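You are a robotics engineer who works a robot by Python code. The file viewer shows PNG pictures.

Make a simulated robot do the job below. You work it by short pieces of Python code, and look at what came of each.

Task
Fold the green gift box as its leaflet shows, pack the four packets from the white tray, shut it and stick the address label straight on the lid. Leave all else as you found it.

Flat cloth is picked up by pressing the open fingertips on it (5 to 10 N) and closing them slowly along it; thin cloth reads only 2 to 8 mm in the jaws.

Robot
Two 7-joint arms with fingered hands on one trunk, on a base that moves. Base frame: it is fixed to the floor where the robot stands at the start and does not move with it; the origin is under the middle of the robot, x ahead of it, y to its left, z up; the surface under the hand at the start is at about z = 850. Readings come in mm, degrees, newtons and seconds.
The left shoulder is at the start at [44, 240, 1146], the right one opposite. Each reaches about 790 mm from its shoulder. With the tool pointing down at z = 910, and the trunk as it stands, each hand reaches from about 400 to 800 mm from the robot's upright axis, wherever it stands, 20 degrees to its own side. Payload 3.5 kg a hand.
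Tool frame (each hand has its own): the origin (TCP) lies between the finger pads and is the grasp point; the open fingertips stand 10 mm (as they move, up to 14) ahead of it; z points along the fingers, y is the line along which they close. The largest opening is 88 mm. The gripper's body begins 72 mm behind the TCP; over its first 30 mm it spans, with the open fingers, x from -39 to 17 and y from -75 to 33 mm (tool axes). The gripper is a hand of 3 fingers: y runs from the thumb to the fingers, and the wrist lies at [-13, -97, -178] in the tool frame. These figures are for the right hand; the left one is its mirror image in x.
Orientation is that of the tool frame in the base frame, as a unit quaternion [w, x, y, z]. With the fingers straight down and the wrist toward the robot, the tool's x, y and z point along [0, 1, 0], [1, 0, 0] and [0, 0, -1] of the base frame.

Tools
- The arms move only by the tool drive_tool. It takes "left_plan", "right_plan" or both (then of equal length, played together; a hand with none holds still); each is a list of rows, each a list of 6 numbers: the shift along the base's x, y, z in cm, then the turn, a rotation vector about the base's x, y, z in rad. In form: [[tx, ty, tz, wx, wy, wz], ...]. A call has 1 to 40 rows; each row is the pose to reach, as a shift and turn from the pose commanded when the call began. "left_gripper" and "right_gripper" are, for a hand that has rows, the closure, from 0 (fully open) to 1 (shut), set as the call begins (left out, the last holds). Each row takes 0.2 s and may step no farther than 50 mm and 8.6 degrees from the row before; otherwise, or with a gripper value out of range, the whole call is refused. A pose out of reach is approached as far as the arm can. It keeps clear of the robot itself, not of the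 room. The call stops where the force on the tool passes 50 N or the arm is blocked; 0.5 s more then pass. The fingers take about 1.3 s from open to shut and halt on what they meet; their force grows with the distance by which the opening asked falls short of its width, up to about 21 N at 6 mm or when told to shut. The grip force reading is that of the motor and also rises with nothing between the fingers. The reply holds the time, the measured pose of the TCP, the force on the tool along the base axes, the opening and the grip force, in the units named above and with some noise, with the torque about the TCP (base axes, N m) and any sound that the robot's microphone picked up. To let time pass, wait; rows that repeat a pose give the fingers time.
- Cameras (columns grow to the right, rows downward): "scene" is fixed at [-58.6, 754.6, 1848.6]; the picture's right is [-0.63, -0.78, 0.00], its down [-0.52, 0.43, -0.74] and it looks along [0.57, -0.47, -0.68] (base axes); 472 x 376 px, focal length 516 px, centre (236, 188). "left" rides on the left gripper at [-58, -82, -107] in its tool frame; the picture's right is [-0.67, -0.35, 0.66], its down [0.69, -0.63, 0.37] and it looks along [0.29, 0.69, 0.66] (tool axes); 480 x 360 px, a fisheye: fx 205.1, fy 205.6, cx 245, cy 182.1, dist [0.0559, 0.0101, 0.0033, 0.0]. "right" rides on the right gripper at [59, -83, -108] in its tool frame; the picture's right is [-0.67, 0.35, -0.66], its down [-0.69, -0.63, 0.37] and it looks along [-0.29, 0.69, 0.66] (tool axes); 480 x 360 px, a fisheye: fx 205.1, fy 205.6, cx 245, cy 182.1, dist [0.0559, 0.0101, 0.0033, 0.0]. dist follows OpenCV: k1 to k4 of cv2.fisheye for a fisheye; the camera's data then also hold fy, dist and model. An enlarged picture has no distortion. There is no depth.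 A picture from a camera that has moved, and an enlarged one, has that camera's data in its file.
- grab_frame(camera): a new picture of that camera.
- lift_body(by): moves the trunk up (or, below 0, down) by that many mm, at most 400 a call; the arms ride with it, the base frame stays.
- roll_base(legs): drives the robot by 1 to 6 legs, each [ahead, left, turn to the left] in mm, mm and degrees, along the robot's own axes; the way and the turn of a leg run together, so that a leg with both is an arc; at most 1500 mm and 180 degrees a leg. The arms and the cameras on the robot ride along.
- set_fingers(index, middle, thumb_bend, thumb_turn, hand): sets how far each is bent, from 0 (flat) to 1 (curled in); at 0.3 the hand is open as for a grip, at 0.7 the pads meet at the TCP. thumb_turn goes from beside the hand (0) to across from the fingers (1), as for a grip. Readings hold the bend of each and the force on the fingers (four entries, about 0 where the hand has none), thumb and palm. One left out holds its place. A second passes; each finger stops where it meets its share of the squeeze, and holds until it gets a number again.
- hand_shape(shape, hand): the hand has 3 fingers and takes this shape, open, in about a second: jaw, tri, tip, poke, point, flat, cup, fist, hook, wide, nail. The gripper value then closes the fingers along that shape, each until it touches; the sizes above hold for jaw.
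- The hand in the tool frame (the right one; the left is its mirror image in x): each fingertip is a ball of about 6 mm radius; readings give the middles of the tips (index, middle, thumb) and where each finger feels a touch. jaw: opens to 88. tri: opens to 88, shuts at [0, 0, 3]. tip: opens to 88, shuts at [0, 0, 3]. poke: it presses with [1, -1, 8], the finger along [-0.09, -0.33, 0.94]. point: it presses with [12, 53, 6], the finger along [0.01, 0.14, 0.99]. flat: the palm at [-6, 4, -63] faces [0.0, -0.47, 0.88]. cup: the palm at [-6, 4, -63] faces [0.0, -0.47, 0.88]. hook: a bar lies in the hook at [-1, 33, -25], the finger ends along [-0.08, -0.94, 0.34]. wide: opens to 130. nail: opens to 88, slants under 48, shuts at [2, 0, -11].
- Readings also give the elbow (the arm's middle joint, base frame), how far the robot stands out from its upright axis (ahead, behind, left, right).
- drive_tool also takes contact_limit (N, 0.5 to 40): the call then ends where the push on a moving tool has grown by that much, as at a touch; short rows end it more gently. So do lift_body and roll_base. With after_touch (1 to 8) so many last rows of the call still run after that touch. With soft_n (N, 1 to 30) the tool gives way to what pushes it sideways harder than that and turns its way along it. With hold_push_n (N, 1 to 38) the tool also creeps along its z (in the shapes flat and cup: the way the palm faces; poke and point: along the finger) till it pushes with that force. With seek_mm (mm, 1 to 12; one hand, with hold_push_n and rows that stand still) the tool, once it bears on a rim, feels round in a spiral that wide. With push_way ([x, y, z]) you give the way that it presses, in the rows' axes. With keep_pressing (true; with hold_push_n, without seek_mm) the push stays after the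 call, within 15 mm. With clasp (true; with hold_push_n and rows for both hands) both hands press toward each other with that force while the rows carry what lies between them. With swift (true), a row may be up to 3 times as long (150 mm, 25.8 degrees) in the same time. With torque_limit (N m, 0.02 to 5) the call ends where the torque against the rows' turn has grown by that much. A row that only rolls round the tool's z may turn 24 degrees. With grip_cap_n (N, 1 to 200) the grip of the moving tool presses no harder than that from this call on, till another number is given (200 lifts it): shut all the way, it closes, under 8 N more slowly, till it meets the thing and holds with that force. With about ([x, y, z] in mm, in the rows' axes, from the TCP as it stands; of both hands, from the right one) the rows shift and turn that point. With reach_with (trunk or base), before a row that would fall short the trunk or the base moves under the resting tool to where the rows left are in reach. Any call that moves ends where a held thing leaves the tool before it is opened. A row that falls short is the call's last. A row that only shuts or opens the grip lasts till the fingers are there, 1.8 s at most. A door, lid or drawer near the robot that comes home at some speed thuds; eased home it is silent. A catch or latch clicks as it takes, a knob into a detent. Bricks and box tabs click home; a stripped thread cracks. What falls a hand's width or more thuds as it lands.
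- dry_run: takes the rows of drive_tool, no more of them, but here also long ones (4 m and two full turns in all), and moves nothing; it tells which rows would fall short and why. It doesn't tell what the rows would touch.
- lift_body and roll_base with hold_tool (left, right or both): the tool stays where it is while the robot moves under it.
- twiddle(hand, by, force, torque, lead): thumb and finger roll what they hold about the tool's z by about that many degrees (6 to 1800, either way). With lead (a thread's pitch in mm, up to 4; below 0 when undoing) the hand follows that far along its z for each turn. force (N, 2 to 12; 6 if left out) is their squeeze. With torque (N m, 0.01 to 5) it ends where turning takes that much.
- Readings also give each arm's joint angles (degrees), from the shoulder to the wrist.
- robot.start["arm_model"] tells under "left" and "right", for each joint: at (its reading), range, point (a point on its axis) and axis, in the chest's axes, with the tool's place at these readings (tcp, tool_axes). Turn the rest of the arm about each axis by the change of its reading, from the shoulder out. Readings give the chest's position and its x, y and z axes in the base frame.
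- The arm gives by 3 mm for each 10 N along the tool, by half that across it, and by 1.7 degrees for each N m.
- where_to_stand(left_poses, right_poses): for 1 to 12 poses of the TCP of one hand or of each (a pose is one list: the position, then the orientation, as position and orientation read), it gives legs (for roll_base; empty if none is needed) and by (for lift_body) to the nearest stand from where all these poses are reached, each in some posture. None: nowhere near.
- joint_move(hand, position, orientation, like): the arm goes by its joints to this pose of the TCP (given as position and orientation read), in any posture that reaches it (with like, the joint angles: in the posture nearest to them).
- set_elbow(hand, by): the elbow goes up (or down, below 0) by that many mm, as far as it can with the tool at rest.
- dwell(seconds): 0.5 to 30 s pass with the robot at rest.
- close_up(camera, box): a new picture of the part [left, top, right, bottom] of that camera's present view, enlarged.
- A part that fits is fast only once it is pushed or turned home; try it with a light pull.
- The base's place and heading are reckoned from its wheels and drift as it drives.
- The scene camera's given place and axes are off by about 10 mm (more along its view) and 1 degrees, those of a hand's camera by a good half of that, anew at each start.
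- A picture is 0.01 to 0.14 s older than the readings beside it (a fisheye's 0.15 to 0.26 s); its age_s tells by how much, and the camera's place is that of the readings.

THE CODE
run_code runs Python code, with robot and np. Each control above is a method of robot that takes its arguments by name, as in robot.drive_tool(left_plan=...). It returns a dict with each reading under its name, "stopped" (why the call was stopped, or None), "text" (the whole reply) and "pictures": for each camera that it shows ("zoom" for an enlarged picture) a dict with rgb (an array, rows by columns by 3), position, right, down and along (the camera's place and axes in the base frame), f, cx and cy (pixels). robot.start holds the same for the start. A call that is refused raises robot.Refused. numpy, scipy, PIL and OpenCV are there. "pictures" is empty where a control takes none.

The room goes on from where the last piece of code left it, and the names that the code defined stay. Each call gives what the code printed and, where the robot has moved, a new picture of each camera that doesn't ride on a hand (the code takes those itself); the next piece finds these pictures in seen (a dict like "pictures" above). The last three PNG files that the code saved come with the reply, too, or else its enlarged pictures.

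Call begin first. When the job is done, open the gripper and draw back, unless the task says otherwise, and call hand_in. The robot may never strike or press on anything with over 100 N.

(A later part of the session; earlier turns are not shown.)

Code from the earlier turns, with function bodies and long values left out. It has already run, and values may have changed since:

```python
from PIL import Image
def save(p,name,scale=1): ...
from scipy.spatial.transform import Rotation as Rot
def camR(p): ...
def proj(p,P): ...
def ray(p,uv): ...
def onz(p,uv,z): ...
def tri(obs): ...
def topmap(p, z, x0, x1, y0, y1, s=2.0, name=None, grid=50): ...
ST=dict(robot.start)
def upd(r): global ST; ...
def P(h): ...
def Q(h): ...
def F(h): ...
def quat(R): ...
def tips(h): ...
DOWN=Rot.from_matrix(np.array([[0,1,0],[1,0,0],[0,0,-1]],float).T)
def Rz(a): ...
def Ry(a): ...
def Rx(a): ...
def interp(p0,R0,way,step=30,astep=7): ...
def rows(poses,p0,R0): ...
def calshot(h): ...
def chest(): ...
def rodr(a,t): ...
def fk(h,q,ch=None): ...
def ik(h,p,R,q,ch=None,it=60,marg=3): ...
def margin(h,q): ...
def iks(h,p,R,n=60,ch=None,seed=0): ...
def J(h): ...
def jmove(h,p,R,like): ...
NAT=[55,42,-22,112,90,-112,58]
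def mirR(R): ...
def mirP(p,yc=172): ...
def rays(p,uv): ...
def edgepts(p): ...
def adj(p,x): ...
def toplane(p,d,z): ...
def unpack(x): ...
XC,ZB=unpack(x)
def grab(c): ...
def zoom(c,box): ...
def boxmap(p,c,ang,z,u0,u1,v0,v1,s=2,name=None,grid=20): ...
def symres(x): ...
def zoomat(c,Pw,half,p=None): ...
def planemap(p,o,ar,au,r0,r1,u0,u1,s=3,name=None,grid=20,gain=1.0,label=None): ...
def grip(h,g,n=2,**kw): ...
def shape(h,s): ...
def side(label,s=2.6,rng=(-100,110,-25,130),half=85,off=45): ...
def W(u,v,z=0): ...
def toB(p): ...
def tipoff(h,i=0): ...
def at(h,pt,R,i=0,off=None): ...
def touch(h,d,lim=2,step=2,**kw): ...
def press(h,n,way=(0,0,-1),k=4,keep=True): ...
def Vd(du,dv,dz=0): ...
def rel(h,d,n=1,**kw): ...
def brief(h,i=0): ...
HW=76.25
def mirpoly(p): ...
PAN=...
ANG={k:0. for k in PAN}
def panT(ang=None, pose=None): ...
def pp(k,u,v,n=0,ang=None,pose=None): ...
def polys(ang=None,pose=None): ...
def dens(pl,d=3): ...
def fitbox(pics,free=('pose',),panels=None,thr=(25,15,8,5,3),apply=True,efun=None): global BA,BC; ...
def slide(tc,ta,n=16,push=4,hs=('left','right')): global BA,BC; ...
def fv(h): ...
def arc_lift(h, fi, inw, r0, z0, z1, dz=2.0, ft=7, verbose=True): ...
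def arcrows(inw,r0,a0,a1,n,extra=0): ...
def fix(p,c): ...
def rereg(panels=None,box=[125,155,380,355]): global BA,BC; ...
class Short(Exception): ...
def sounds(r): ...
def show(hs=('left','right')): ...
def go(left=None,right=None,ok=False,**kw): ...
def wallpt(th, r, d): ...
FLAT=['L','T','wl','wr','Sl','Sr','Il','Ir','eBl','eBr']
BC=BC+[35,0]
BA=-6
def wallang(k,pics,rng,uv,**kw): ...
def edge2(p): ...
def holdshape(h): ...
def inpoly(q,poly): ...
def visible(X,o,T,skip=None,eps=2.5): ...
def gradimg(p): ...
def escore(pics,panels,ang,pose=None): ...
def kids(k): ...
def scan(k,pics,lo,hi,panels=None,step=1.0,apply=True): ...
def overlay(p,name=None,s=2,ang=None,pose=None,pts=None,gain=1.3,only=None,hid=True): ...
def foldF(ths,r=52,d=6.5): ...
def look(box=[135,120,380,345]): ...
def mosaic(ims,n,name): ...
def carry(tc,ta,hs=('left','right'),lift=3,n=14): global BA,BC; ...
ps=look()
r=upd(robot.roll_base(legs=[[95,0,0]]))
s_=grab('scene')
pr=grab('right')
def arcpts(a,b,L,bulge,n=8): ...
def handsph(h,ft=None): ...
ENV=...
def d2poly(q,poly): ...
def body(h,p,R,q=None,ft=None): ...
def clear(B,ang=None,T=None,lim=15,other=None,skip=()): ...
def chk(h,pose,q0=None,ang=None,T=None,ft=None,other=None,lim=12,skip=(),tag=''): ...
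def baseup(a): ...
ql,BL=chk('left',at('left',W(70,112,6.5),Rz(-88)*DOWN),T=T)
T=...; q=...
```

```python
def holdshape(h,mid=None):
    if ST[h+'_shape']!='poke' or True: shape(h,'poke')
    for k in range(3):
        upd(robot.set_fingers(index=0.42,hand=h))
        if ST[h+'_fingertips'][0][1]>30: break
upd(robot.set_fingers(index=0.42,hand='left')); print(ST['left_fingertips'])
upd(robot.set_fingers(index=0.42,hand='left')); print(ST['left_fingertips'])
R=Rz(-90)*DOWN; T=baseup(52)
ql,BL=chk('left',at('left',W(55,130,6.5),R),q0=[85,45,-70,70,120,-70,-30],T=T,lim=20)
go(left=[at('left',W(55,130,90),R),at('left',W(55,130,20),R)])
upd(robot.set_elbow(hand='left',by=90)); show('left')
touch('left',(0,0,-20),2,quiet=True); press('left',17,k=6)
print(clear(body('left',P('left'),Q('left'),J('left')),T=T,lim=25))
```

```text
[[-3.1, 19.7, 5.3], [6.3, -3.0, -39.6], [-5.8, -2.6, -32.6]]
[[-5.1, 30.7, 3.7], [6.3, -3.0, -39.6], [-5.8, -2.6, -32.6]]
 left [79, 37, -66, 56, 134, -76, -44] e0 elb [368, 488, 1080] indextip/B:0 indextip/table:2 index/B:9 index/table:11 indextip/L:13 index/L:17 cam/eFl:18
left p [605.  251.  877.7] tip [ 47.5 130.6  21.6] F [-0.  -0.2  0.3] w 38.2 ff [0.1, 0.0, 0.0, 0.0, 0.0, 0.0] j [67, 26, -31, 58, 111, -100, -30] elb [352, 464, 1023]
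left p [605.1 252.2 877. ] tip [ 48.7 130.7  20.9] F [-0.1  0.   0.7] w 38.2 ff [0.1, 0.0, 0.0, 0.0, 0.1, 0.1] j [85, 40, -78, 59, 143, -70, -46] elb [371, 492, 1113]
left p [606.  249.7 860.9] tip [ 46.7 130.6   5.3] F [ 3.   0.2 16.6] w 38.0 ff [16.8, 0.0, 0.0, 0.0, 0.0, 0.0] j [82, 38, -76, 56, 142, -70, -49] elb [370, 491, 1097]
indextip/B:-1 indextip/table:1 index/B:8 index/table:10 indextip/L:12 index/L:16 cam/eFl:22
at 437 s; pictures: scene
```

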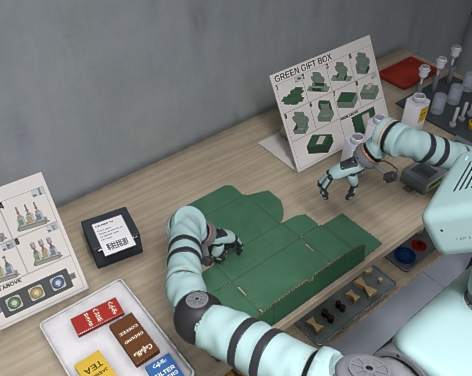

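```python
R=Rz(BA+6)*Ry(-3)*DOWN; pr_=pp('F',-40,-126)
go(right=[(pr_+[8,-30,75],Rz(15)*DOWN),(pr_+[2,0,50],R)],right_gripper=0.5)
go(right=(pr_,R),step=12)
upd(robot.drive_tool(right_plan=[[0]*6]*3,right_gripper=1,grip_cap_n=10)); show('right')
PR0=P('right')-0; hp=W(0,HW,-0.9)
def bu(a): return (hp+Rot.from_rotvec(Vd(1,0)*np.radians(a)).apply(PR0-hp),Rz(BA+6)*Ry(-3+a*0.7)*DOWN)
go(right=[bu(a) for a in range(3,26,3)],step=12); show('left')
ps=look([135,130,380,360]); mosaic([Image.fromarray(p['rgb']).resize((630,480)) for p in ps],3,'a.png')
```

```text
right p [398.2 132.9 951.2] tip [-30.7 -41.6  96.5] F [0.7 0.9 1.5] w 43.2 ff [0.0, 0.0, 0.0, 0.0, 0.1, 0.0] j [82, 41, -69, 136, 91, -130, 146] elb [365, -165, 1103]
right p [397.8 128.9 901.3] tip [-34.6 -42.   46.5] F [-0.8  0.2  0.5] w 43.2 ff [0.0, 0.0, 0.1, 0.1, 0.0, 0.0] j [74, 39, -72, 134, 79, -128, 142] elb [353, -171, 1057]
right p [397.7 129.  901.4] tip [-37.5 -67.1  46.9] F [-0.4 -0.1  0.5] w 0.9 ff [4.1, 3.8, 0.0, 0.1, 8.5, 0.1] j [74, 39, -72, 134, 79, -128, 142] elb [353, -171, 1057]
right p [429.6 128.4 958.3] tip [-37.5 -35.7 102.9] F [ 1.2 -2.5 -1.6] w 0.7 ff [4.4, 3.8, 0.0, 0.0, 8.9, 0.1] j [82, 42, -61, 120, 105, -120, 126] elb [363, -173, 1115]
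left p [605.2 251.2 862.1] tip [ 47.4 131.    6.8] F [ 2.7  0.  17.6] w 38.5 ff [17.1, 0.0, 0.0, 0.0, 0.0, 0.0] j [83, 38, -76, 56, 142, -70, -49] elb [369, 490, 1099]
at 446 s; pictures: scene, a.png
```

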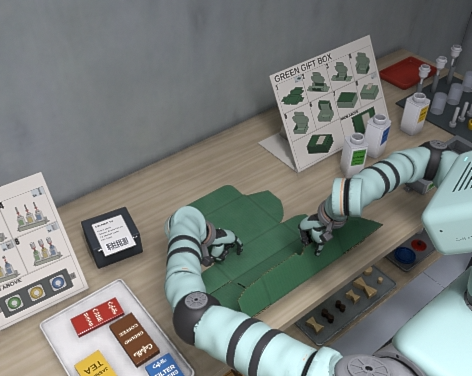

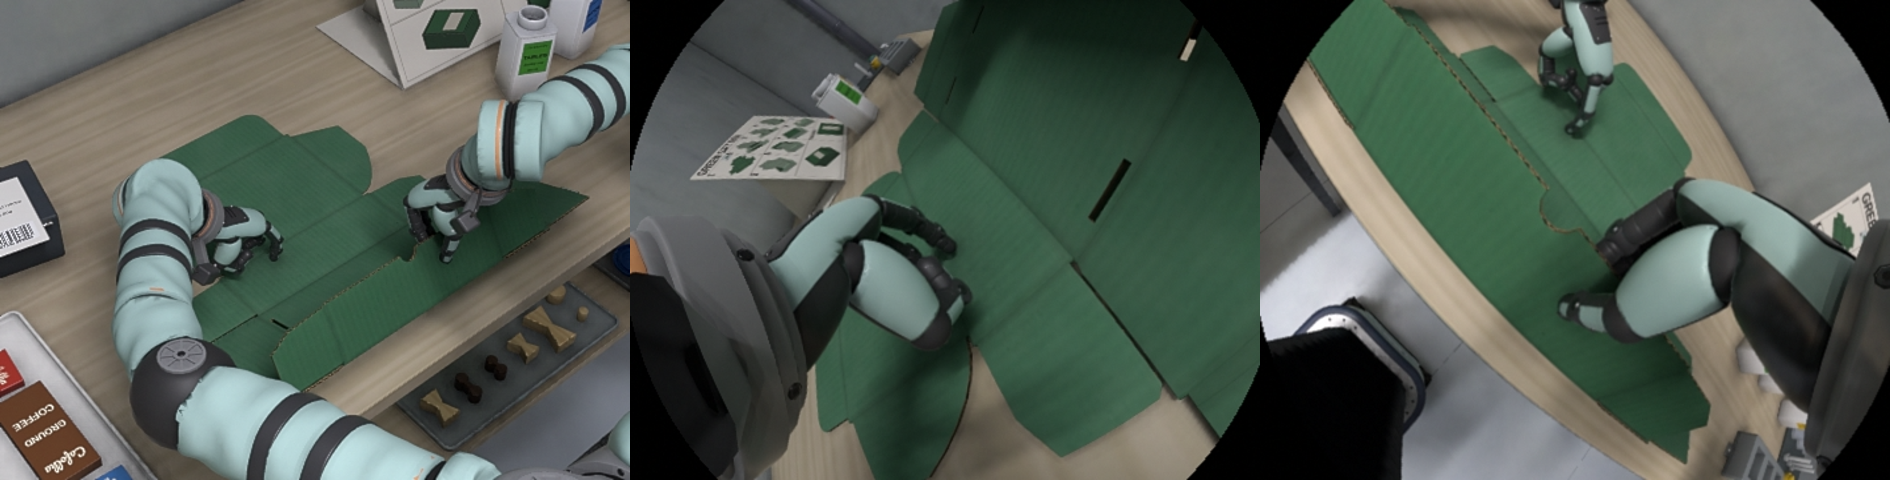

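```python
ANG['tilt']=0.
def panT(ang=None,pose=None):
    ang=ang or ANG; cx,cy,a=pose if pose is not None else (BC[0],BC[1],BA)
    T={}
    for k,(par,hp,ax,poly) in PAN.items():
        if par is None:
            R0=Rz(a).as_matrix(); t0=np.array([cx,cy,ZB-0.9]); h=np.array([HW,0,0]); Ri=rodr([0,1,0],np.radians(ang.get('tilt',0)))
            T[k]=(R0@Ri,t0+R0@(h-Ri@h)); continue
        R0,t0=T[par]; h=np.array([hp[1],hp[0],0.]); A_=np.array([ax[1],ax[0],0.])
        Ri=rodr(A_,np.radians(ang[k])); T[k]=(R0@Ri,t0+R0@(h-Ri@h))
    return T
def scantilt(ps,lo,hi):
    A_=np.arange(lo,hi); S=[escore(ps,['base','Sl','Sr','Il','Ir'],{**ANG,'tilt':a,'B':a}) for a in A_]; a=A_[np.argmax(S)]; ANG['tilt']=ANG['B']=float(a); print('tilt',a,max(S),np.median(S))
scantilt(ps,5,35); scan('F',ps,80,130)
mosaic([overlay(p,s=1.3) for p in ps],3,'a.png')
```

```text
tilt 23 686.0141345152226 416.22991140242664
F = 98.0 score 434.0 median 317.0
at 446 s; pictures: a.png
```

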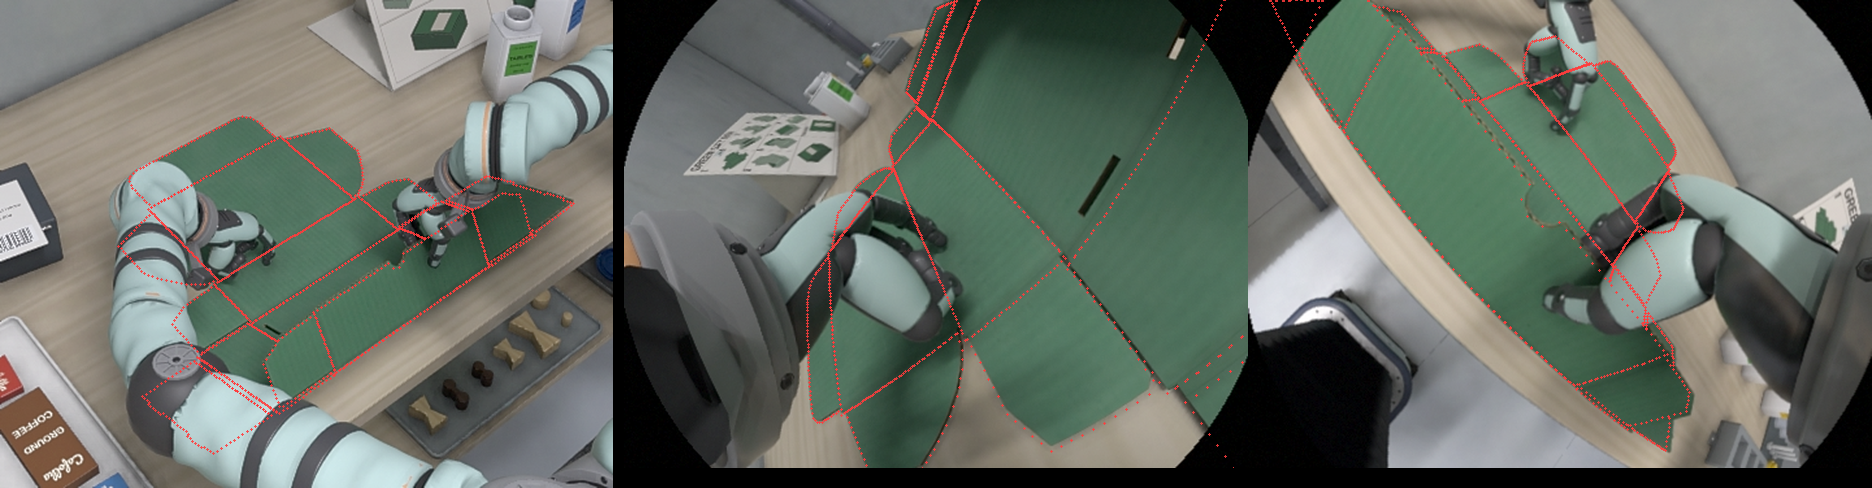

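```python
go(right=[bu(a) for a in range(27,41,3)],step=12); show('left')
go(right=[bu(a) for a in range(42,55,3)],step=12); show('left')
upd(robot.dwell(seconds=25)); show()
ps=look([135,130,380,360]); scantilt(ps,35,62); scan('F',ps,80,130); mosaic([overlay(p,s=1.3) for p in ps],3,'a.png')
```

```text
right p [462.  127.8 981.9] tip [-36.6  -3.2 124.5] F [-1.6 -2.2 -1.4] w 0.6 ff [4.9, 4.1, 0.1, 0.0, 10.1, 0.0] j [86, 40, -59, 104, 117, -122, 115] elb [370, -156, 1129]
left p [605.4 251.2 861.9] tip [ 46.3 131.1   6. ] F [ 2.4 -0.2 16.8] w 38.6 ff [17.0, 0.1, 0.0, 0.0, 0.1, 0.0] j [83, 38, -76, 56, 142, -70, -49] elb [369, 490, 1099]
right p [497.3 126.6 999. ] tip [-37.1  31.3 141.2] F [-0.9 -2.   0. ] w 0.0 ff [4.2, 5.4, 0.1, 0.0, 11.0, 0.1] j [91, 36, -59, 85, 129, -126, 106] elb [380, -130, 1142]
left p [605.6 251.1 860.9] tip [ 46.2 131.3   4.9] F [ 2.8  0.1 16.6] w 38.9 ff [16.4, 0.0, 0.0, 0.1, 0.0, 0.0] j [83, 38, -76, 57, 142, -70, -49] elb [369, 490, 1099]
left p [605.4 251.1 859.7] tip [ 45.5 131.    6.3] F [ 3.2 -0.2 17.4] w 38.6 ff [17.4, 0.0, 0.0, 0.1, 0.0, 0.0] j [82, 38, -76, 56, 142, -70, -49] elb [371, 489, 1097]
right p [497.1 126.7 999.2] tip [-36.6  29.8 142. ] F [-0.7 -1.9  1.7] w 0.0 ff [4.5, 5.1, 0.1, 0.0, 11.5, 0.1] j [91, 36, -59, 85, 129, -126, 106] elb [380, -130, 1142]
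tilt 53 473.1318194573445 239.5213620864066
F = 94.0 score 468.0 median 361.0
at 474 s; pictures: scene, a.png
```

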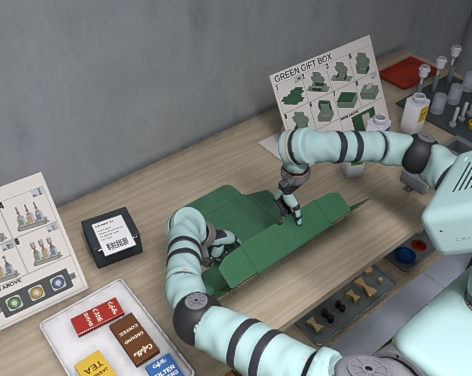

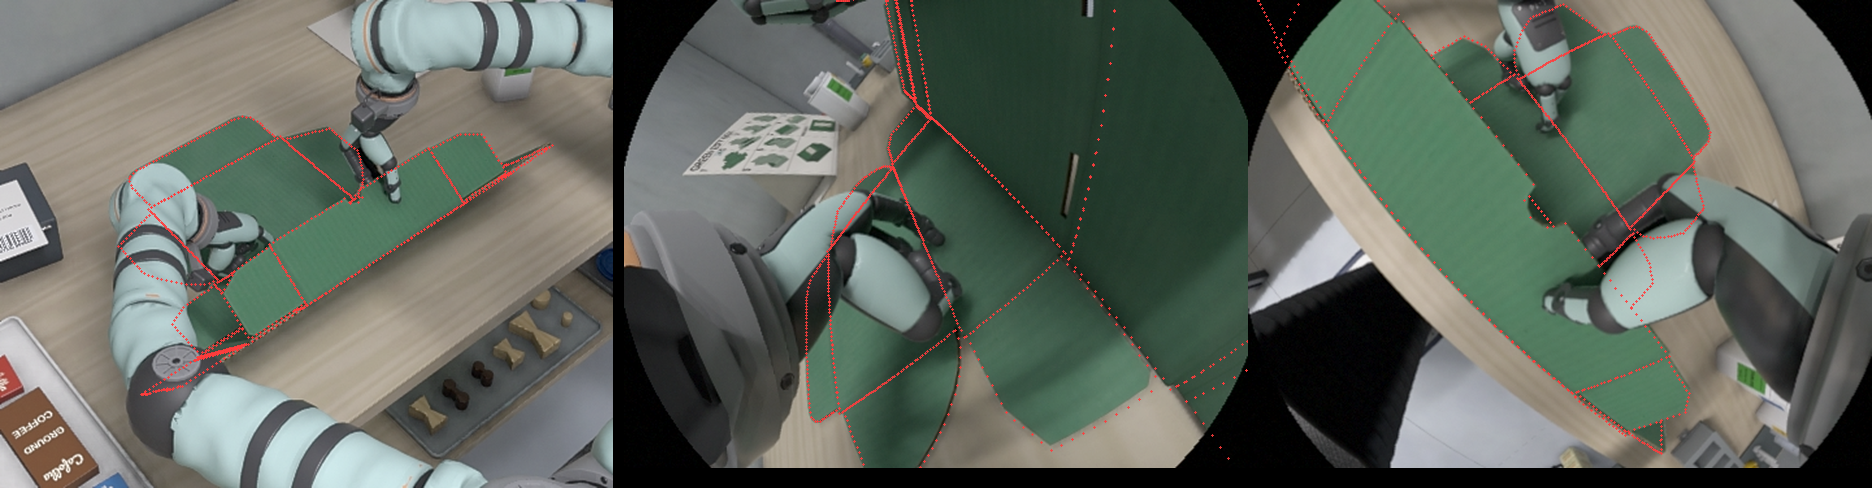

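```python
go(right=[bu(a) for a in range(50,35,-3)],step=12)
go(left=[(P('left')+[0,0,100],None),(W(270,60,150),Rz(-80)*DOWN)])
go(right=[bu(a) for a in range(35,-1,-3)]+[bu(0)],step=12)
ANG['tilt']=0; ANG['B']=30
ps=look([135,110,380,360]); fitbox(ps[:1],panels=['Sl','Sr','Il','Ir'],thr=(12,8,5,3)); scan('B',ps,10,55); scan('L',ps,-10,20); scan('F',ps,80,110); mosaic([overlay(p,s=1.3) for p in ps],3,'a.png')
```

```text
right p [458.8 128.1 981.3] tip [-35.9  -7.8 124.4] F [-2.4 -0.7 -0.5] w 0.0 ff [4.1, 5.2, 0.1, 0.1, 9.8, 0.1] j [86, 41, -59, 106, 116, -121, 116] elb [368, -158, 1129]
left p [534.2 439.1 995.9] tip [232.6  61.7 140.9] F [ 0.2 -0.5 -0.3] w 38.1 ff [0.1, 0.0, 0.0, 0.1, 0.0, 0.0] j [82, 78, -68, 88, 149, -80, -34] elb [265, 645, 1183]
right p [397.2 129.6 901.6] tip [-35.6 -67.9  45.8] F [-0.7  1.1  2.6] w 0.0 ff [5.0, 5.3, 0.0, 0.1, 9.5, 0.0] j [75, 40, -74, 135, 79, -128, 144] elb [354, -171, 1065]
fit [472.43 167.27  -2.77] med 0.3 363 []
B = 30.0 score 1089.0 median 614.0
L = -1.0 score 741.0 median 440.0
F = 90.0 score 646.0 median 471.0
at 482 s; pictures: scene, a.png
```

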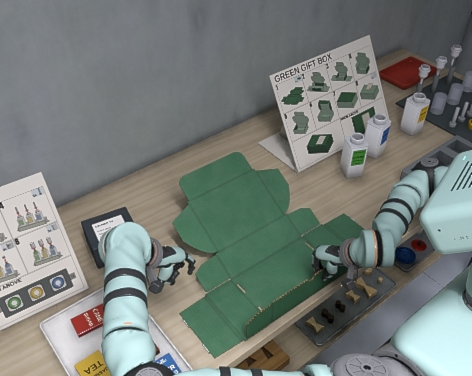

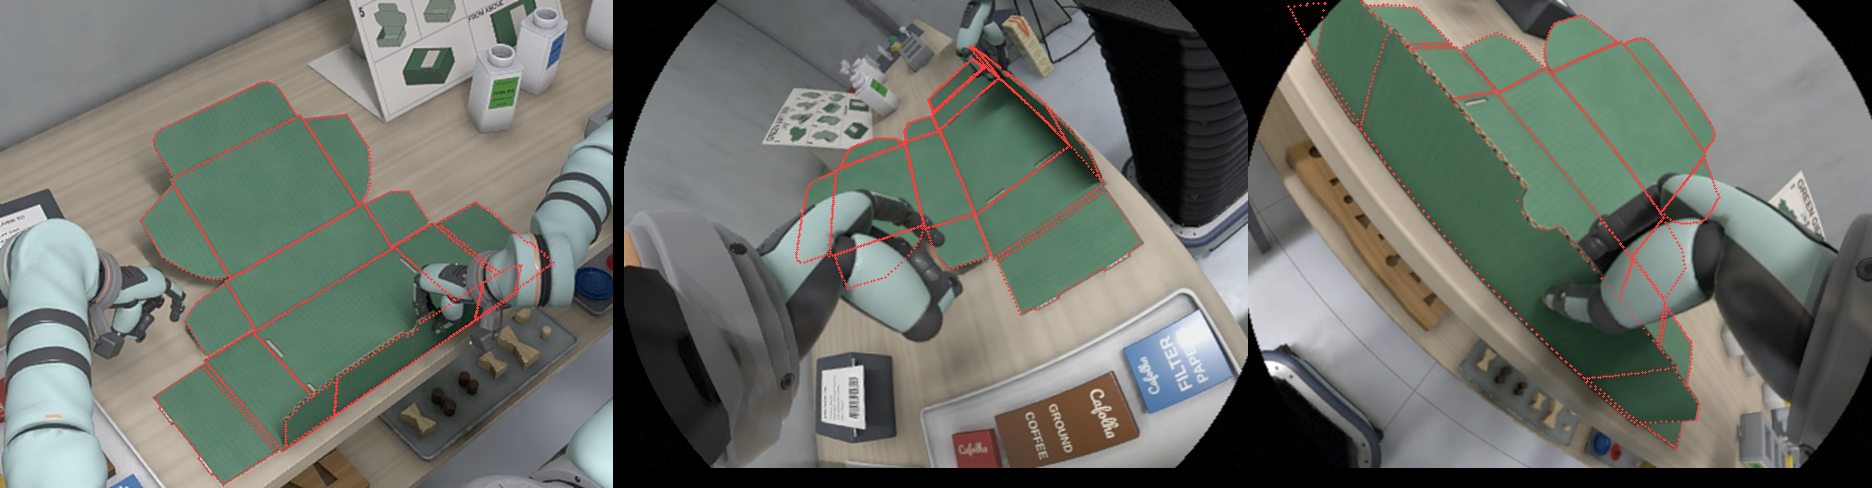

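```python
def setf(h,n=5,**kw):
    last=None
    for k in range(n):
        upd(robot.set_fingers(hand=h,**kw)); ft=np.array(ST[h+'_fingertips'])
        if last is not None and np.abs(ft-last).max()<2.5: break
        last=ft
    print(h,'tips',ST[h+'_fingertips'],ST[h+'_bend'])
shape('left','point'); setf('left',index=0.05)
ANG['L']=0
def lidpose(a,u=112,v=215,yaw=None,tilt=-8):
    yaw=np.interp(a,[30,90],[-78,-95]) if yaw is None else yaw
    return at('left',pp('L',u,v,-8,{**ANG,'B':a}),Rz(BA+yaw)*Ry(tilt)*DOWN)
q=None
ftR=[[5,36,4],[-7,-3,-40],[42,41,-35]]
for yaw,u,v in((10,-10,-12),(25,-20,-8)):
  qr,BR=chk('right',at('right',W(u,v,6.5),Rz(yaw)*DOWN,off=ftR[0]),ft=ftR,ang={**ANG,'B':122},lim=25)
q,_=chk('left',lidpose(22,u=200),ang={**ANG,'B':30})
for a in(30,45,60,75,90,105,122): q,_=chk('left',lidpose(a),q,ang={**ANG,'B':a},other=BR,tag=a)
```

```text
left tips [[-7.8, 67.9, -7.8], [8.8, -5.8, -47.8], [-16.4, 26.2, -22.2]] [0.12, 0.99, 1.0, 0.86]
 right [69, 37, -72, 124, 68, -112, 123] e0 elb [346, -170, 1032] indextip/base:0 indextip/table:2 thumb/F:6 index/base:10 index/table:11 palm/F:16 middletip/F:22
 right [67, 46, -70, 126, 62, -92, 97] e0 elb [330, -211, 1044] indextip/base:0 indextip/table:2 thumb/F:9 index/base:10 wrist/T:11 index/table:11 palm/F:19 palm/L:19 middle/L:21
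 left [83, 33, -68, 8, 161, -98, -67] e30 elb [377, 466, 1092] 
30 left [87, 27, -70, 11, 160, -92, -61] e0 elb [384, 431, 1103] index/wl:-7 middle/wl:-6 index/L:0 thumb/wl:0 indextip/wl:1 thumbtip/wl:1 indextip/L:3
45 left [86, 38, -69, 32, 158, -90, -56] e0 elb [377, 484, 1117] middle/wl:-8 index/wl:-7 index/L:0 thumb/wl:0 indextip/wl:1 thumbtip/wl:1 indextip/L:3 palm/wl:9
60 left [86, 45, -69, 45, 158, -90, -53] e0 elb [367, 517, 1129] palm/wl:-8 middle/wl:-7 index/wl:-6 thumb/wl:-3 thumbtip/wl:-1 index/L:0 indextip/wl:1 indextip/L:3
75 left [85, 51, -69, 56, 159, -90, -51] e0 elb [355, 543, 1138] palm/wl:-9 thumb/wl:-8 index/wl:-7 thumbtip/wl:-5 indextip/wl:1 index/L:2 indextip/L:3 middle/wl:4
90 left [84, 56, -69, 66, 159, -89, -50] e0 elb [342, 567, 1143] thumbtip/wl:-4 thumb/wl:-3 index/wl:1 indextip/wl:1 palm/wl:2 indextip/L:3 index/L:4
105 left [81, 62, -68, 79, 157, -83, -48] e0 elb [319, 597, 1145] thumb/wl:-1 thumbtip/wl:-1 indextip/wl:1 indextip/L:3 index/wl:3 index/L:6
122 left [78, 68, -68, 91, 153, -76, -48] e0 elb [296, 622, 1144] indextip/wl:1 thumb/wl:2 thumbtip/wl:2 indextip/L:3 index/wl:6 index/L:8
at 487 s; pictures: scene
```

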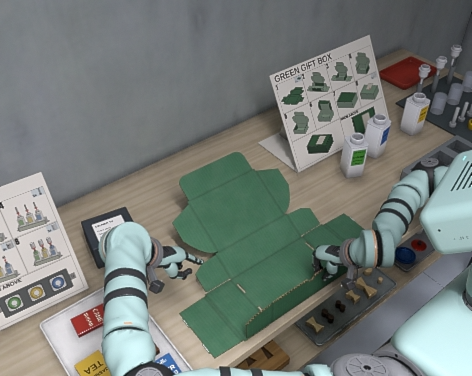

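```python
def frame(z,y):
    z=np.array(z,float); z/=np.linalg.norm(z); y=np.array(y,float); y-=z*(y@z); y/=np.linalg.norm(y)
    return Rot.from_matrix(np.array([np.cross(y,z),y,z]).T)
FT_SHUT=lambda h:[[5*(1 if h=='right' else -1),7,3],[-9*(1 if h=='right' else -1),7,3],[0,-7,3]]
FT_HALF=lambda h:[[5*(1 if h=='right' else -1),27,3],[-9*(1 if h=='right' else -1),27,3],[0,-27,3]]
def lidpinch(a,u=146,v=228,beta=None,lag=None):
    beta=np.radians(np.interp(a,[30,90,122],[30,0,-15]) if beta is None else beta)
    lag=np.interp(a,[30,122],[-10,12]) if lag is None else lag
    Rl,t=panT({**ANG,'B':a})['L']; R2=panT({**ANG,'B':a-lag})['L'][0]
    return (Rl@[v,u,0]+t,frame(R2@[np.sin(beta),-np.cos(beta),0],R2@[0,0,-1]))
for q0 in iks('left',*lidpinch(30),40)[:4]:
    print('--'); q=q0
    for a in(30,60,90,122): q,_=chk('left',lidpinch(a),q,ang={**ANG,'B':a},other=BR,tag=a,ft=FT_SHUT('left'),skip=('wl',))
print(J('left'))
```

```text
--
30 left [47, 38, -32, 68, -72, 31, -111] e0 elb [284, 548, 962] 
60 left [41, 42, -24, 82, -72, 37, -136] e0 elb [257, 576, 958] 
90 left [31, 48, -18, 100, -74, 35, -155] e0 elb [209, 611, 952] 
122 left [12, 41, -5, 118, -96, 37, -169] e13 elb [121, 600, 903] 
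--
30 left [47, 38, -31, 68, -73, 32, -111] e0 elb [283, 547, 961] 
60 left [41, 42, -24, 82, -72, 37, -136] e0 elb [257, 575, 957] 
90 left [31, 48, -18, 100, -75, 36, -154] e0 elb [209, 610, 951] 
122 left [12, 41, -5, 118, -96, 37, -169] e13 elb [121, 600, 903] 
--
30 left [49, 40, -35, 69, -66, 29, -113] e0 elb [286, 553, 969] 
60 left [42, 44, -27, 82, -67, 35, -138] e0 elb [258, 581, 965] 
90 left [32, 50, -20, 100, -71, 33, -156] e0 elb [210, 616, 960] 
122 left [12, 41, -5, 118, -96, 37, -169] e13 elb [121, 600, 903] 
--
30 left [46, 35, -26, 68, -80, 35, -109] e0 elb [280, 538, 951] 
60 left [40, 40, -20, 82, -78, 40, -135] e0 elb [255, 567, 948] 
90 left [30, 45, -15, 100, -80, 39, -153] e0 elb [207, 601, 941] 
122 left [12, 41, -5, 118, -96, 37, -169] e13 elb [121, 600, 903] 
[ 82.1  77.8 -68.3  88.5 148.3 -79.8 -34.2]
at 487 s; pictures: none, as the robot has not moved
```

```python
for k in range(4): upd(robot.set_fingers(hand='left',index=0.0))
print(ST['left_fingertips'],ST['left_bend'])
def lidpose(a,u=116,v=222,yaw=None,tilt=None,n=-8):
    yaw=np.interp(a,[30,90],[-70,-92]) if yaw is None else yaw
    tilt=np.interp(a,[30,60,90],[-34,-30,-15]) if tilt is None else tilt
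    return at('left',pp('L',u,v,n,{**ANG,'B':a}),Rz(BA+yaw)*Ry(tilt)*DOWN)
q,_=chk('left',lidpose(30,u=190,v=205,n=-18),NAT,ang={**ANG,'B':30})
q,_=chk('left',lidpose(30,n=-18),q,ang={**ANG,'B':30})
for a in(30,45,60,75,90,105,122): q,_=chk('left',lidpose(a),q,ang={**ANG,'B':a},other=BR,tag=a)
```

```text
[[-7.8, 67.9, -7.8], [8.8, -5.8, -47.8], [-16.4, 26.2, -22.2]] [0.12, 0.99, 1.0, 0.86]
 left [73, 29, 21, 5, 106, -102, -74] e13 elb [364, 491, 1063] cam/tray:-3 flange/tray:10
 left [73, 22, 19, 11, 102, -94, -71] e2 elb [369, 454, 1049] index/wl:-5 middle/wl:-2 palm/wl:8 thumbtip/wl:10 index/L:11 indextip/wl:11
30 left [76, 23, 19, 5, 103, -94, -74] e3 elb [374, 455, 1068] index/wl:-8 middle/wl:-4 thumbtip/wl:0 indextip/wl:1 thumb/wl:4 indextip/L:5 index/L:8
45 left [80, 24, 18, 5, 105, -104, -67] e9 elb [378, 457, 1088] index/wl:-7 middle/wl:-7 thumbtip/wl:-5 thumb/wl:-2 indextip/wl:1 indextip/L:5 index/L:8 palm/wl:9
60 left [82, 26, 17, 5, 108, -115, -60] e19 elb [381, 458, 1104] index/wl:-6 thumbtip/wl:-6 thumb/wl:-5 middle/wl:-4 indextip/wl:1 indextip/L:5 palm/wl:5 index/L:8
75 left [87, 26, 14, 5, 110, -127, -52] e33 elb [385, 452, 1127] index/wl:-7 thumb/wl:-7 thumbtip/wl:-5 palm/wl:-1 indextip/wl:1 indextip/L:5 middle/wl:6 index/L:7
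90 left [90, 26, 11, 5, 113, -139, -43] e50 elb [387, 443, 1144] thumbtip/wl:-6 thumb/wl:-5 index/wl:0 palm/wl:0 indextip/wl:1 indextip/L:5 index/L:8
105 left [89, 26, 11, 5, 120, -149, -36] e77 elb [386, 445, 1137] thumb/wl:-5 thumbtip/wl:-5 indextip/wl:1 index/wl:3 indextip/L:5 index/L:9 palm/wl:12
122 left [86, 25, 13, 5, 128, -159, -29] e105 elb [385, 448, 1122] thumb/wl:-4 thumbtip/wl:-3 indextip/wl:1 indextip/L:5 index/wl:6 index/L:11
at 491 s; pictures: scene
```

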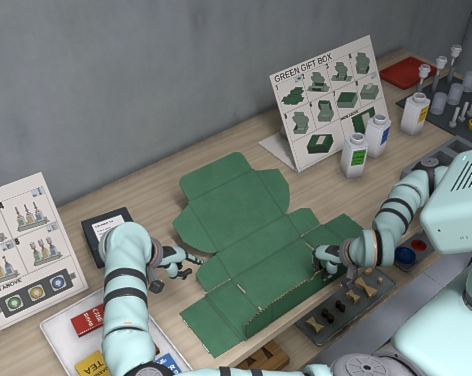

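```python
def FT_J(h,w): 
    s=1 if h=='right' else -1; return [[5*s,w/2+6,3],[-9*s,w/2+6,3],[0,-w/2-6,2]]
qr,BR=chk('right',at('right',W(-25,-22,6.5),Rz(BA+8)*Ry(4)*DOWN,off=[-2,48,3]),ft=FT_J('right',84),ang={**ANG,'B':122},lim=25)
def lidhook(a,dv=0,dn=0,yaw=-8,L=0):
    v=np.interp(a,[30,45,60,75],[278,272,266,264])+dv; n=np.interp(a,[30,45,60,75],[-10,-9,-8,-7])+dn
    return at('left',pp('L',146,v,n,{**ANG,'B':a,'L':L}),Rz(BA+yaw)*Ry(np.interp(a,[30,70,120],[8,0,-15]))*DOWN,off=[2,28,3])
q=NAT
for a in(30,45,60,75,90,105,122): q,_=chk('left',lidhook(a),q,ang={**ANG,'B':a},other=BR,tag=a,ft=FT_J('left',44))
```

```text
right [72, 37, -73, 127, 77, -119, 134] e0 elb [351, -165, 1042] indextip/base:0 middletip/base:0 indextip/table:2 middletip/table:2 index/base:10 middle/base:10 thumb/F:11 palm/F:11 index/table:12
30 left [79, 23, -27, 48, 68, -94, 43] e0 elb [379, 431, 1076] index/wl:2 indextip/wl:3 middletip/wl:4 middle/wl:10
45 left [74, 28, -25, 69, 73, -107, 56] e0 elb [369, 465, 1057] index/wl:0 indextip/wl:1 middletip/wl:3 middle/wl:6
60 left [69, 32, -23, 87, 79, -118, 67] e0 elb [357, 492, 1043] index/wl:0 indextip/wl:0 middletip/wl:2 middle/wl:5
75 left [65, 36, -22, 102, 85, -125, 79] e0 elb [343, 518, 1033] indextip/wl:-1 index/wl:1 middletip/wl:1 middle/wl:6
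90 left [60, 40, -21, 118, 88, -129, 89] e0 elb [326, 544, 1023] indextip/wl:-1 middletip/wl:1 index/wl:3 middle/wl:8
105 left [55, 44, -21, 132, 88, -132, 97] e0 elb [304, 568, 1011] indextip/wl:-1 middletip/wl:1 index/wl:5 middle/wl:9
122 left [43, 23, -10, 141, 93, -161, 102] e50 elb [273, 490, 918] indextip/wl:-1 middletip/wl:1 index/wl:7 middle/wl:10
at 491 s; pictures: none, as the robot has not moved
```

```python
grip('right',0.3); go(right=(P('right')+[3,0,55],None),quiet=True)
r=upd(robot.roll_base(legs=[[-30,0,0]])); sounds(r)
shape('left','jaw'); grip('left',0.5); grip('right',0.04)
ps=look([135,110,380,360]); fitbox(ps[:1],panels=['Sl','Sr','Il','Ir'],thr=(12,8,5,3)); scan('B',ps,10,55); scan('F',ps,80,110)
def lidhook(a,dv=0,dn=0,yaw=-8,L=0):
    v=np.interp(a,[30,45,60,75],[278,272,266,264])+dv; n=np.interp(a,[30,45,60,75],[-10,-9,-8,-7])+dn
    return at('left',pp('L',146,v,n,{**ANG,'B':a,'L':L}),Rz(BA+yaw)*Ry(np.interp(a,[30,70,120],[6,0,-8]))*DOWN,off=[2,28,3])
q=NAT
for a in(30,60,90,110,128): q,_=chk('left',lidhook(a),q,ang={**ANG,'B':a},other=BR,tag=a,ft=FT_J('left',44),skip=('wl',))
R=Rz(BA+8)*Ry(4)*DOWN
go(right=[at('right',W(-20,-22,90),R,off=[-2,48,3]),at('right',W(-20,-22,18),R,off=[-2,48,3])],step=15)
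touch('right',(0,0,-18),2,quiet=True); press('right',18,k=6); print(ST['right_fingertips'])
ps=look([135,110,380,360]);mosaic([overlay(p,s=1.3) for p in ps],3,'a.png')
```

```text
fit [472.39 167.24  -2.74] med 0.33 353 []
B = 30.0 score 1112.0 median 678.0
F = 94.0 score 779.0 median 572.0
30 left [87, 19, -26, 29, 63, -82, 31] e0 elb [356, 398, 1109] 
60 left [72, 29, -22, 77, 73, -112, 59] e0 elb [334, 475, 1052] 
90 left [63, 36, -19, 108, 86, -129, 83] e0 elb [307, 522, 1026] 
110 left [56, 41, -20, 126, 91, -135, 96] e0 elb [282, 554, 1010] 
128 left [49, 44, -22, 139, 90, -136, 103] e0 elb [254, 575, 991] 
right p [400.  146.9 877.1] tip [-12.5 -24.5  17.9] F [ 0.2 -0.4 -0.9] w 79.2 ff [0.0, 0.0, 0.1, 0.0, 0.0, 0.1] j [71, 36, -68, 122, 78, -119, 128] elb [318, -160, 1043]
right p [399.7 146.7 863.8] tip [-12.7 -24.7   6. ] F [-1.7 -3.1 18.4] w 79.3 ff [0.0, 18.7, 0.0, 0.1, 0.1, 0.0] j [69, 35, -70, 122, 72, -118, 127] elb [315, -160, 1029]
[[4.7, 48.2, 2.6], [-9.4, 48.0, 2.4], [0.3, -48.7, 2.2]]
at 510 s; pictures: scene, a.png
```

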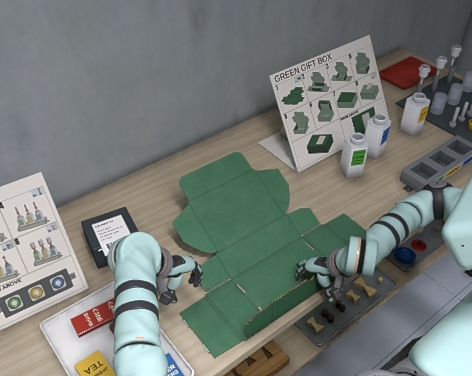

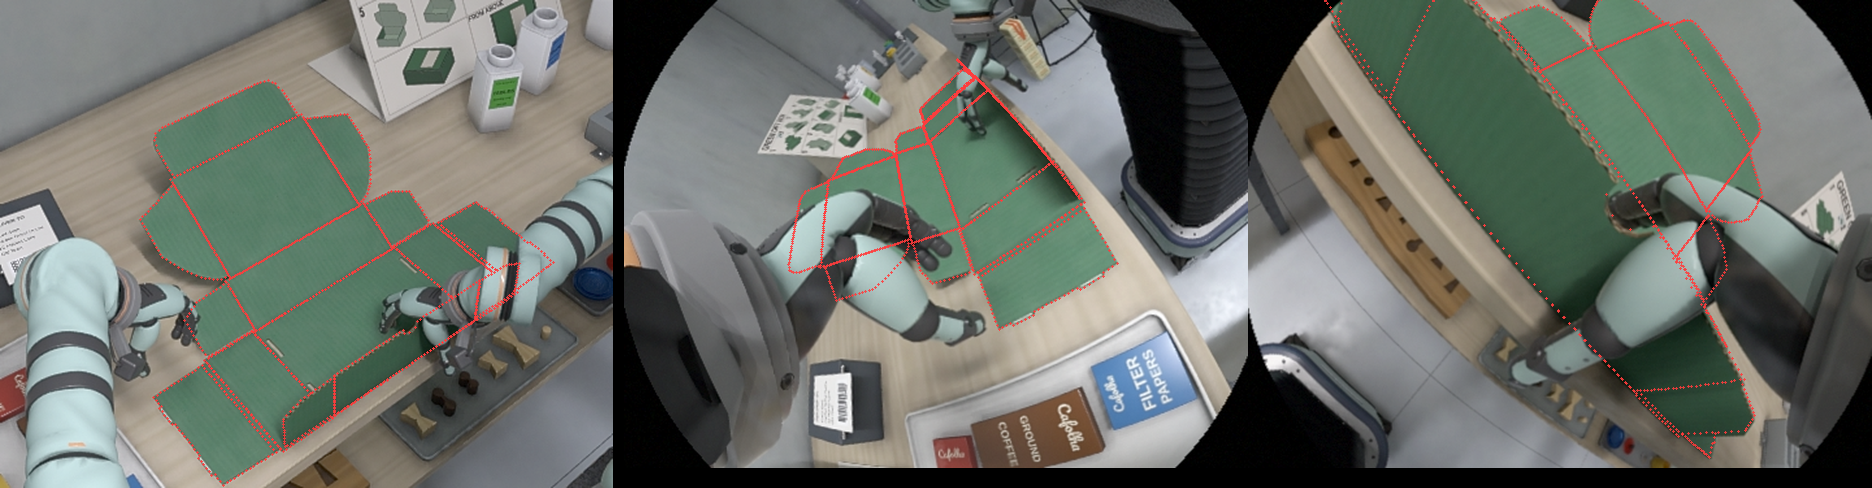

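```python
p0,R0=lidhook(30); p0=p0+Vd(0,6,-2)
go(left=[(W(190,100,170),Rz(-35)*DOWN),(p0+[0,0,40],R0)])
go(left=[(p0,R0)],step=10)
go(left=[lidhook(a) for a in range(31,50,3)],step=10)
go(left=[lidhook(a) for a in range(52,77,4)],step=14); show('right')
ps=look([135,90,380,360]); scan('B',ps,50,85); scan('L',ps,-10,25); scan('B',ps,50,85,panels=['B','eBl','eBr']); scan('L',ps,-10,25); mosaic([overlay(p,s=1.3) for p in ps],3,'a.png')
```

```text
left p [716.1 304.8 987.4] tip [141.  263.9 128.1] F [ 0.3 -0.1  0. ] w 43.5 ff [0.1, 0.0, 0.0, 0.0, 0.1, 0.0] j [101, 20, -79, 12, 115, -71, 22] elb [356, 369, 1166]
left p [714.2 303.5 949.6] tip [139.7 262.1  90.3] F [ 0.1 -0.5 -0.5] w 43.5 ff [0.1, 0.1, 0.1, 0.0, 0.1, 0.0] j [98, 24, -87, 23, 115, -64, 27] elb [359, 393, 1154]
left p [659.7 308.2 996.5] tip [141.7 207.7 138.6] F [0.4 1.9 1.5] w 43.5 ff [1.6, 0.0, 0.0, 0.0, 0.0, 0.1] j [105, 46, -93, 66, 105, -62, 54] elb [338, 494, 1216]
left p [ 580.5  309.6 1036.3] tip [137.9 128.7 179.3] F [-0.1  1.1  1.6] w 43.8 ff [1.2, 0.0, 0.0, 0.0, 0.0, 0.0] j [111, 60, -96, 96, 95, -63, 74] elb [296, 552, 1263]
right p [399.9 148.4 863.3] tip [-11.  -24.5   5.6] F [ 0.5 -3.4 19.9] w 79.3 ff [0.1, 19.3, 0.0, 0.0, 0.1, 0.0] j [68, 35, -70, 121, 72, -117, 126] elb [312, -158, 1030]
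B = 75.0 score 729.0 median 488.0
L = 1.0 score 468.0 median 287.0
B = 72.0 score 314.0 median 223.0
L = 6.0 score 510.0 median 301.0
at 521 s; pictures: scene, a.png
```

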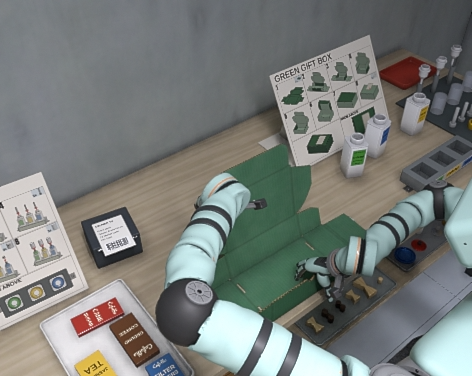

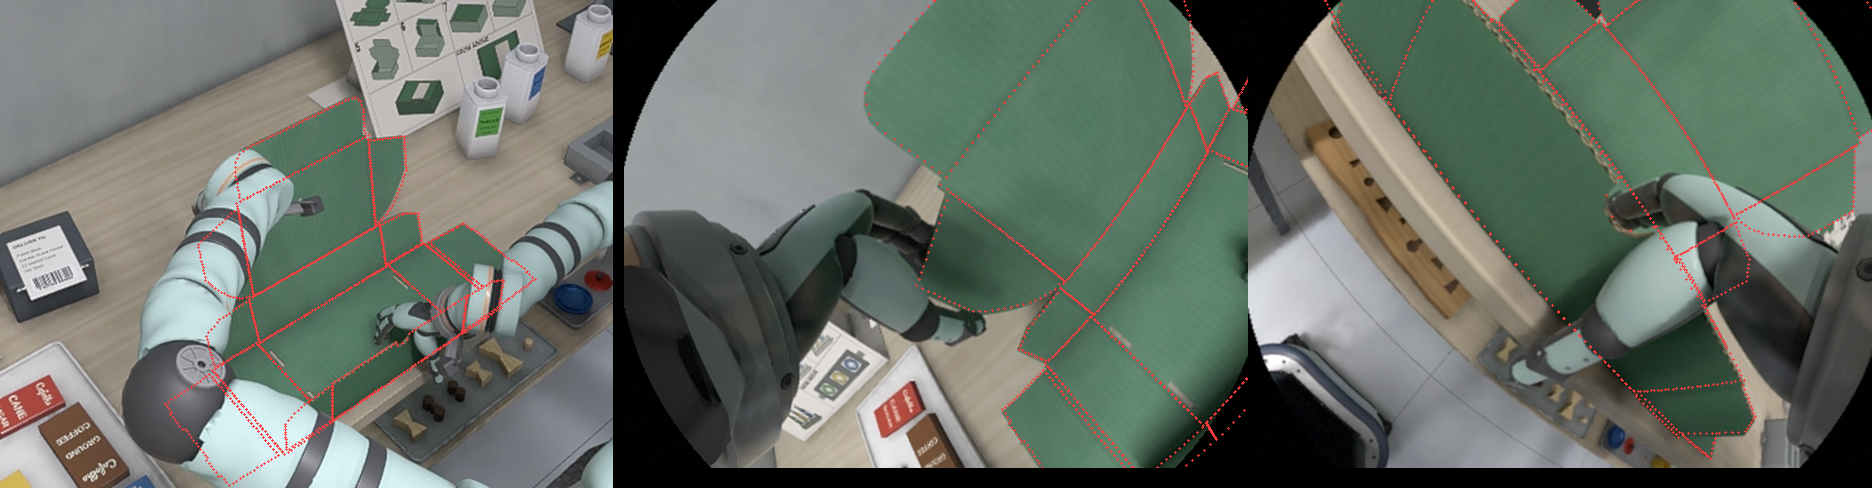

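```python
go(left=[lidhook(a) for a in range(80,117,4)],step=14); show('right')
upd(robot.dwell(seconds=22)); show()
def scanBL(ps,lo,hi,l0=-15,l1=20):
    best=max(((escore(ps,kids('B'),{**ANG,'B':b,'L':l}),b,l) for b in np.arange(lo,hi,2.) for l in np.arange(l0,l1,3.)))
    best=max(((escore(ps,kids('B'),{**ANG,'B':b,'L':l}),b,l) for b in best[1]+np.arange(-2,2.1,1) for l in best[2]+np.arange(-3,3.1,1)))
    ANG['B'],ANG['L']=map(float,best[1:]); print('B,L',best)
ps=look([135,90,380,360]); scanBL(ps,102,120,0,16); mosaic([overlay(p,s=1.3) for p in ps],3,'a.png')
```

```text
left p [ 453.1  315.7 1023.8] tip [139.3   0.5 171.4] F [1.  0.1 1. ] w 43.5 ff [0.8, 0.0, 0.0, 0.0, 0.0, 0.0] j [115, 75, -99, 133, 77, -71, 106] elb [242, 608, 1272]
right p [400.  145.9 864.1] tip [-13.5 -24.3   6.5] F [-0.3 -2.8 17.9] w 79.4 ff [0.0, 19.2, 0.1, 0.0, 0.0, 0.0] j [69, 35, -69, 122, 72, -118, 127] elb [314, -160, 1030]
left p [ 453.9  316.  1021.8] tip [139.4   2.  168.5] F [ 0.2 -0.3  0.2] w 43.5 ff [0.8, 0.1, 0.0, 0.0, 0.0, 0.0] j [115, 75, -99, 132, 77, -71, 106] elb [245, 607, 1274]
right p [400.1 146.  864.4] tip [-13.3 -24.2   6.8] F [-1.3 -3.5 19.4] w 79.7 ff [0.0, 18.6, 0.0, 0.0, 0.0, 0.0] j [69, 35, -69, 122, 73, -118, 127] elb [317, -160, 1029]
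B,L (np.float64(841.3128187306573), np.float64(114.0), np.float64(3.0))
at 547 s; pictures: scene, a.png
```

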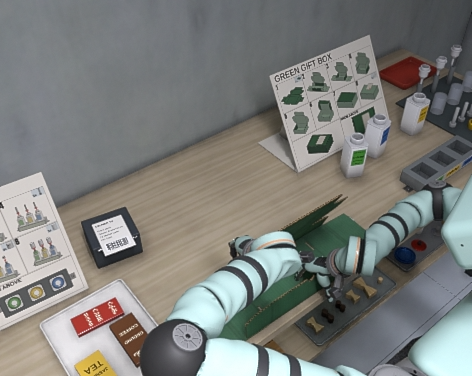

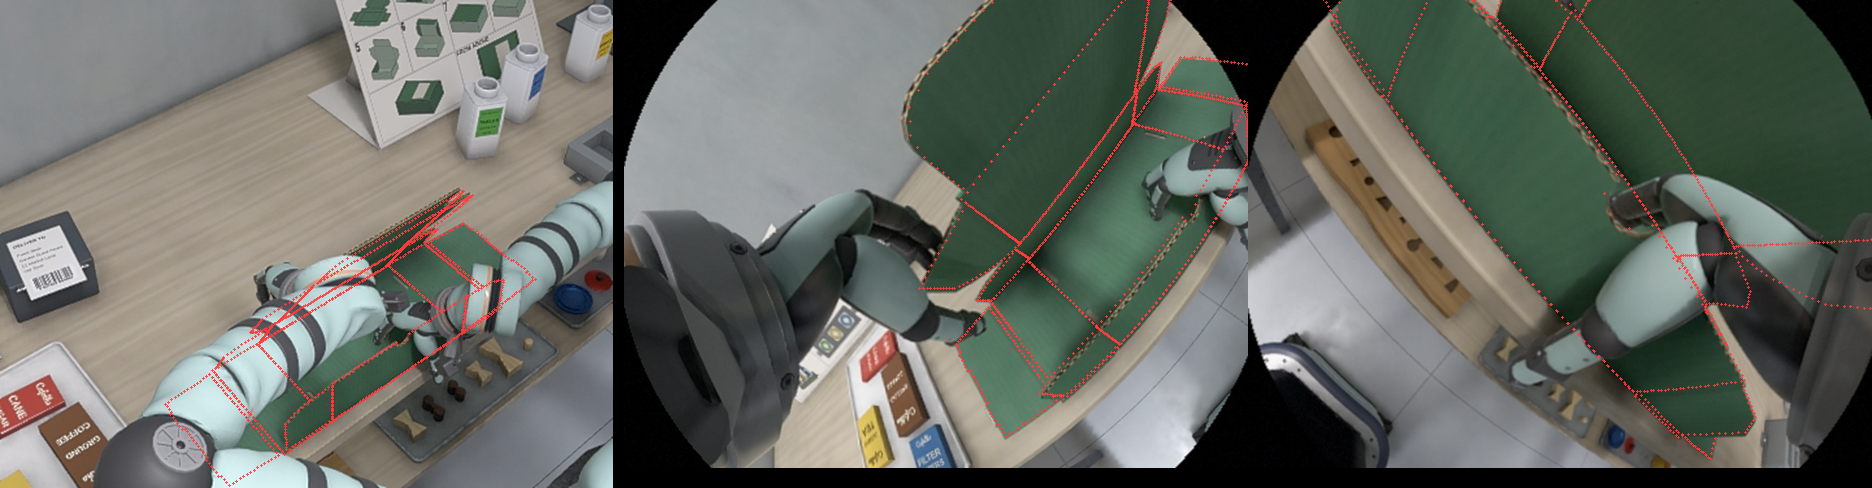

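```python
go(left=[lidhook(a) for a in range(113,88,-4)],step=14,left_gripper=0.25)
ps=look([135,70,380,360]); scanBL(ps,80,108,-6,10); mosaic([overlay(p,s=1.3) for p in ps],3,'a.png'); print(ST['left_fingertips'])
```

```text
left p [ 535.3  312.  1043.2] tip [137.1  94.3 189.7] F [-0.3  0.5  0.7] w 65.9 ff [0.0, 0.0, 0.1, 0.0, 0.1, 0.1] j [114, 67, -96, 109, 90, -65, 84] elb [276, 581, 1270]
B,L (np.float64(827.8183875067803), np.float64(88.0), np.float64(-1.0))
[[-5.1, 39.4, 2.4], [9.6, 38.9, 3.6], [-0.1, -40.2, 3.1]]
at 549 s; pictures: scene, a.png
```

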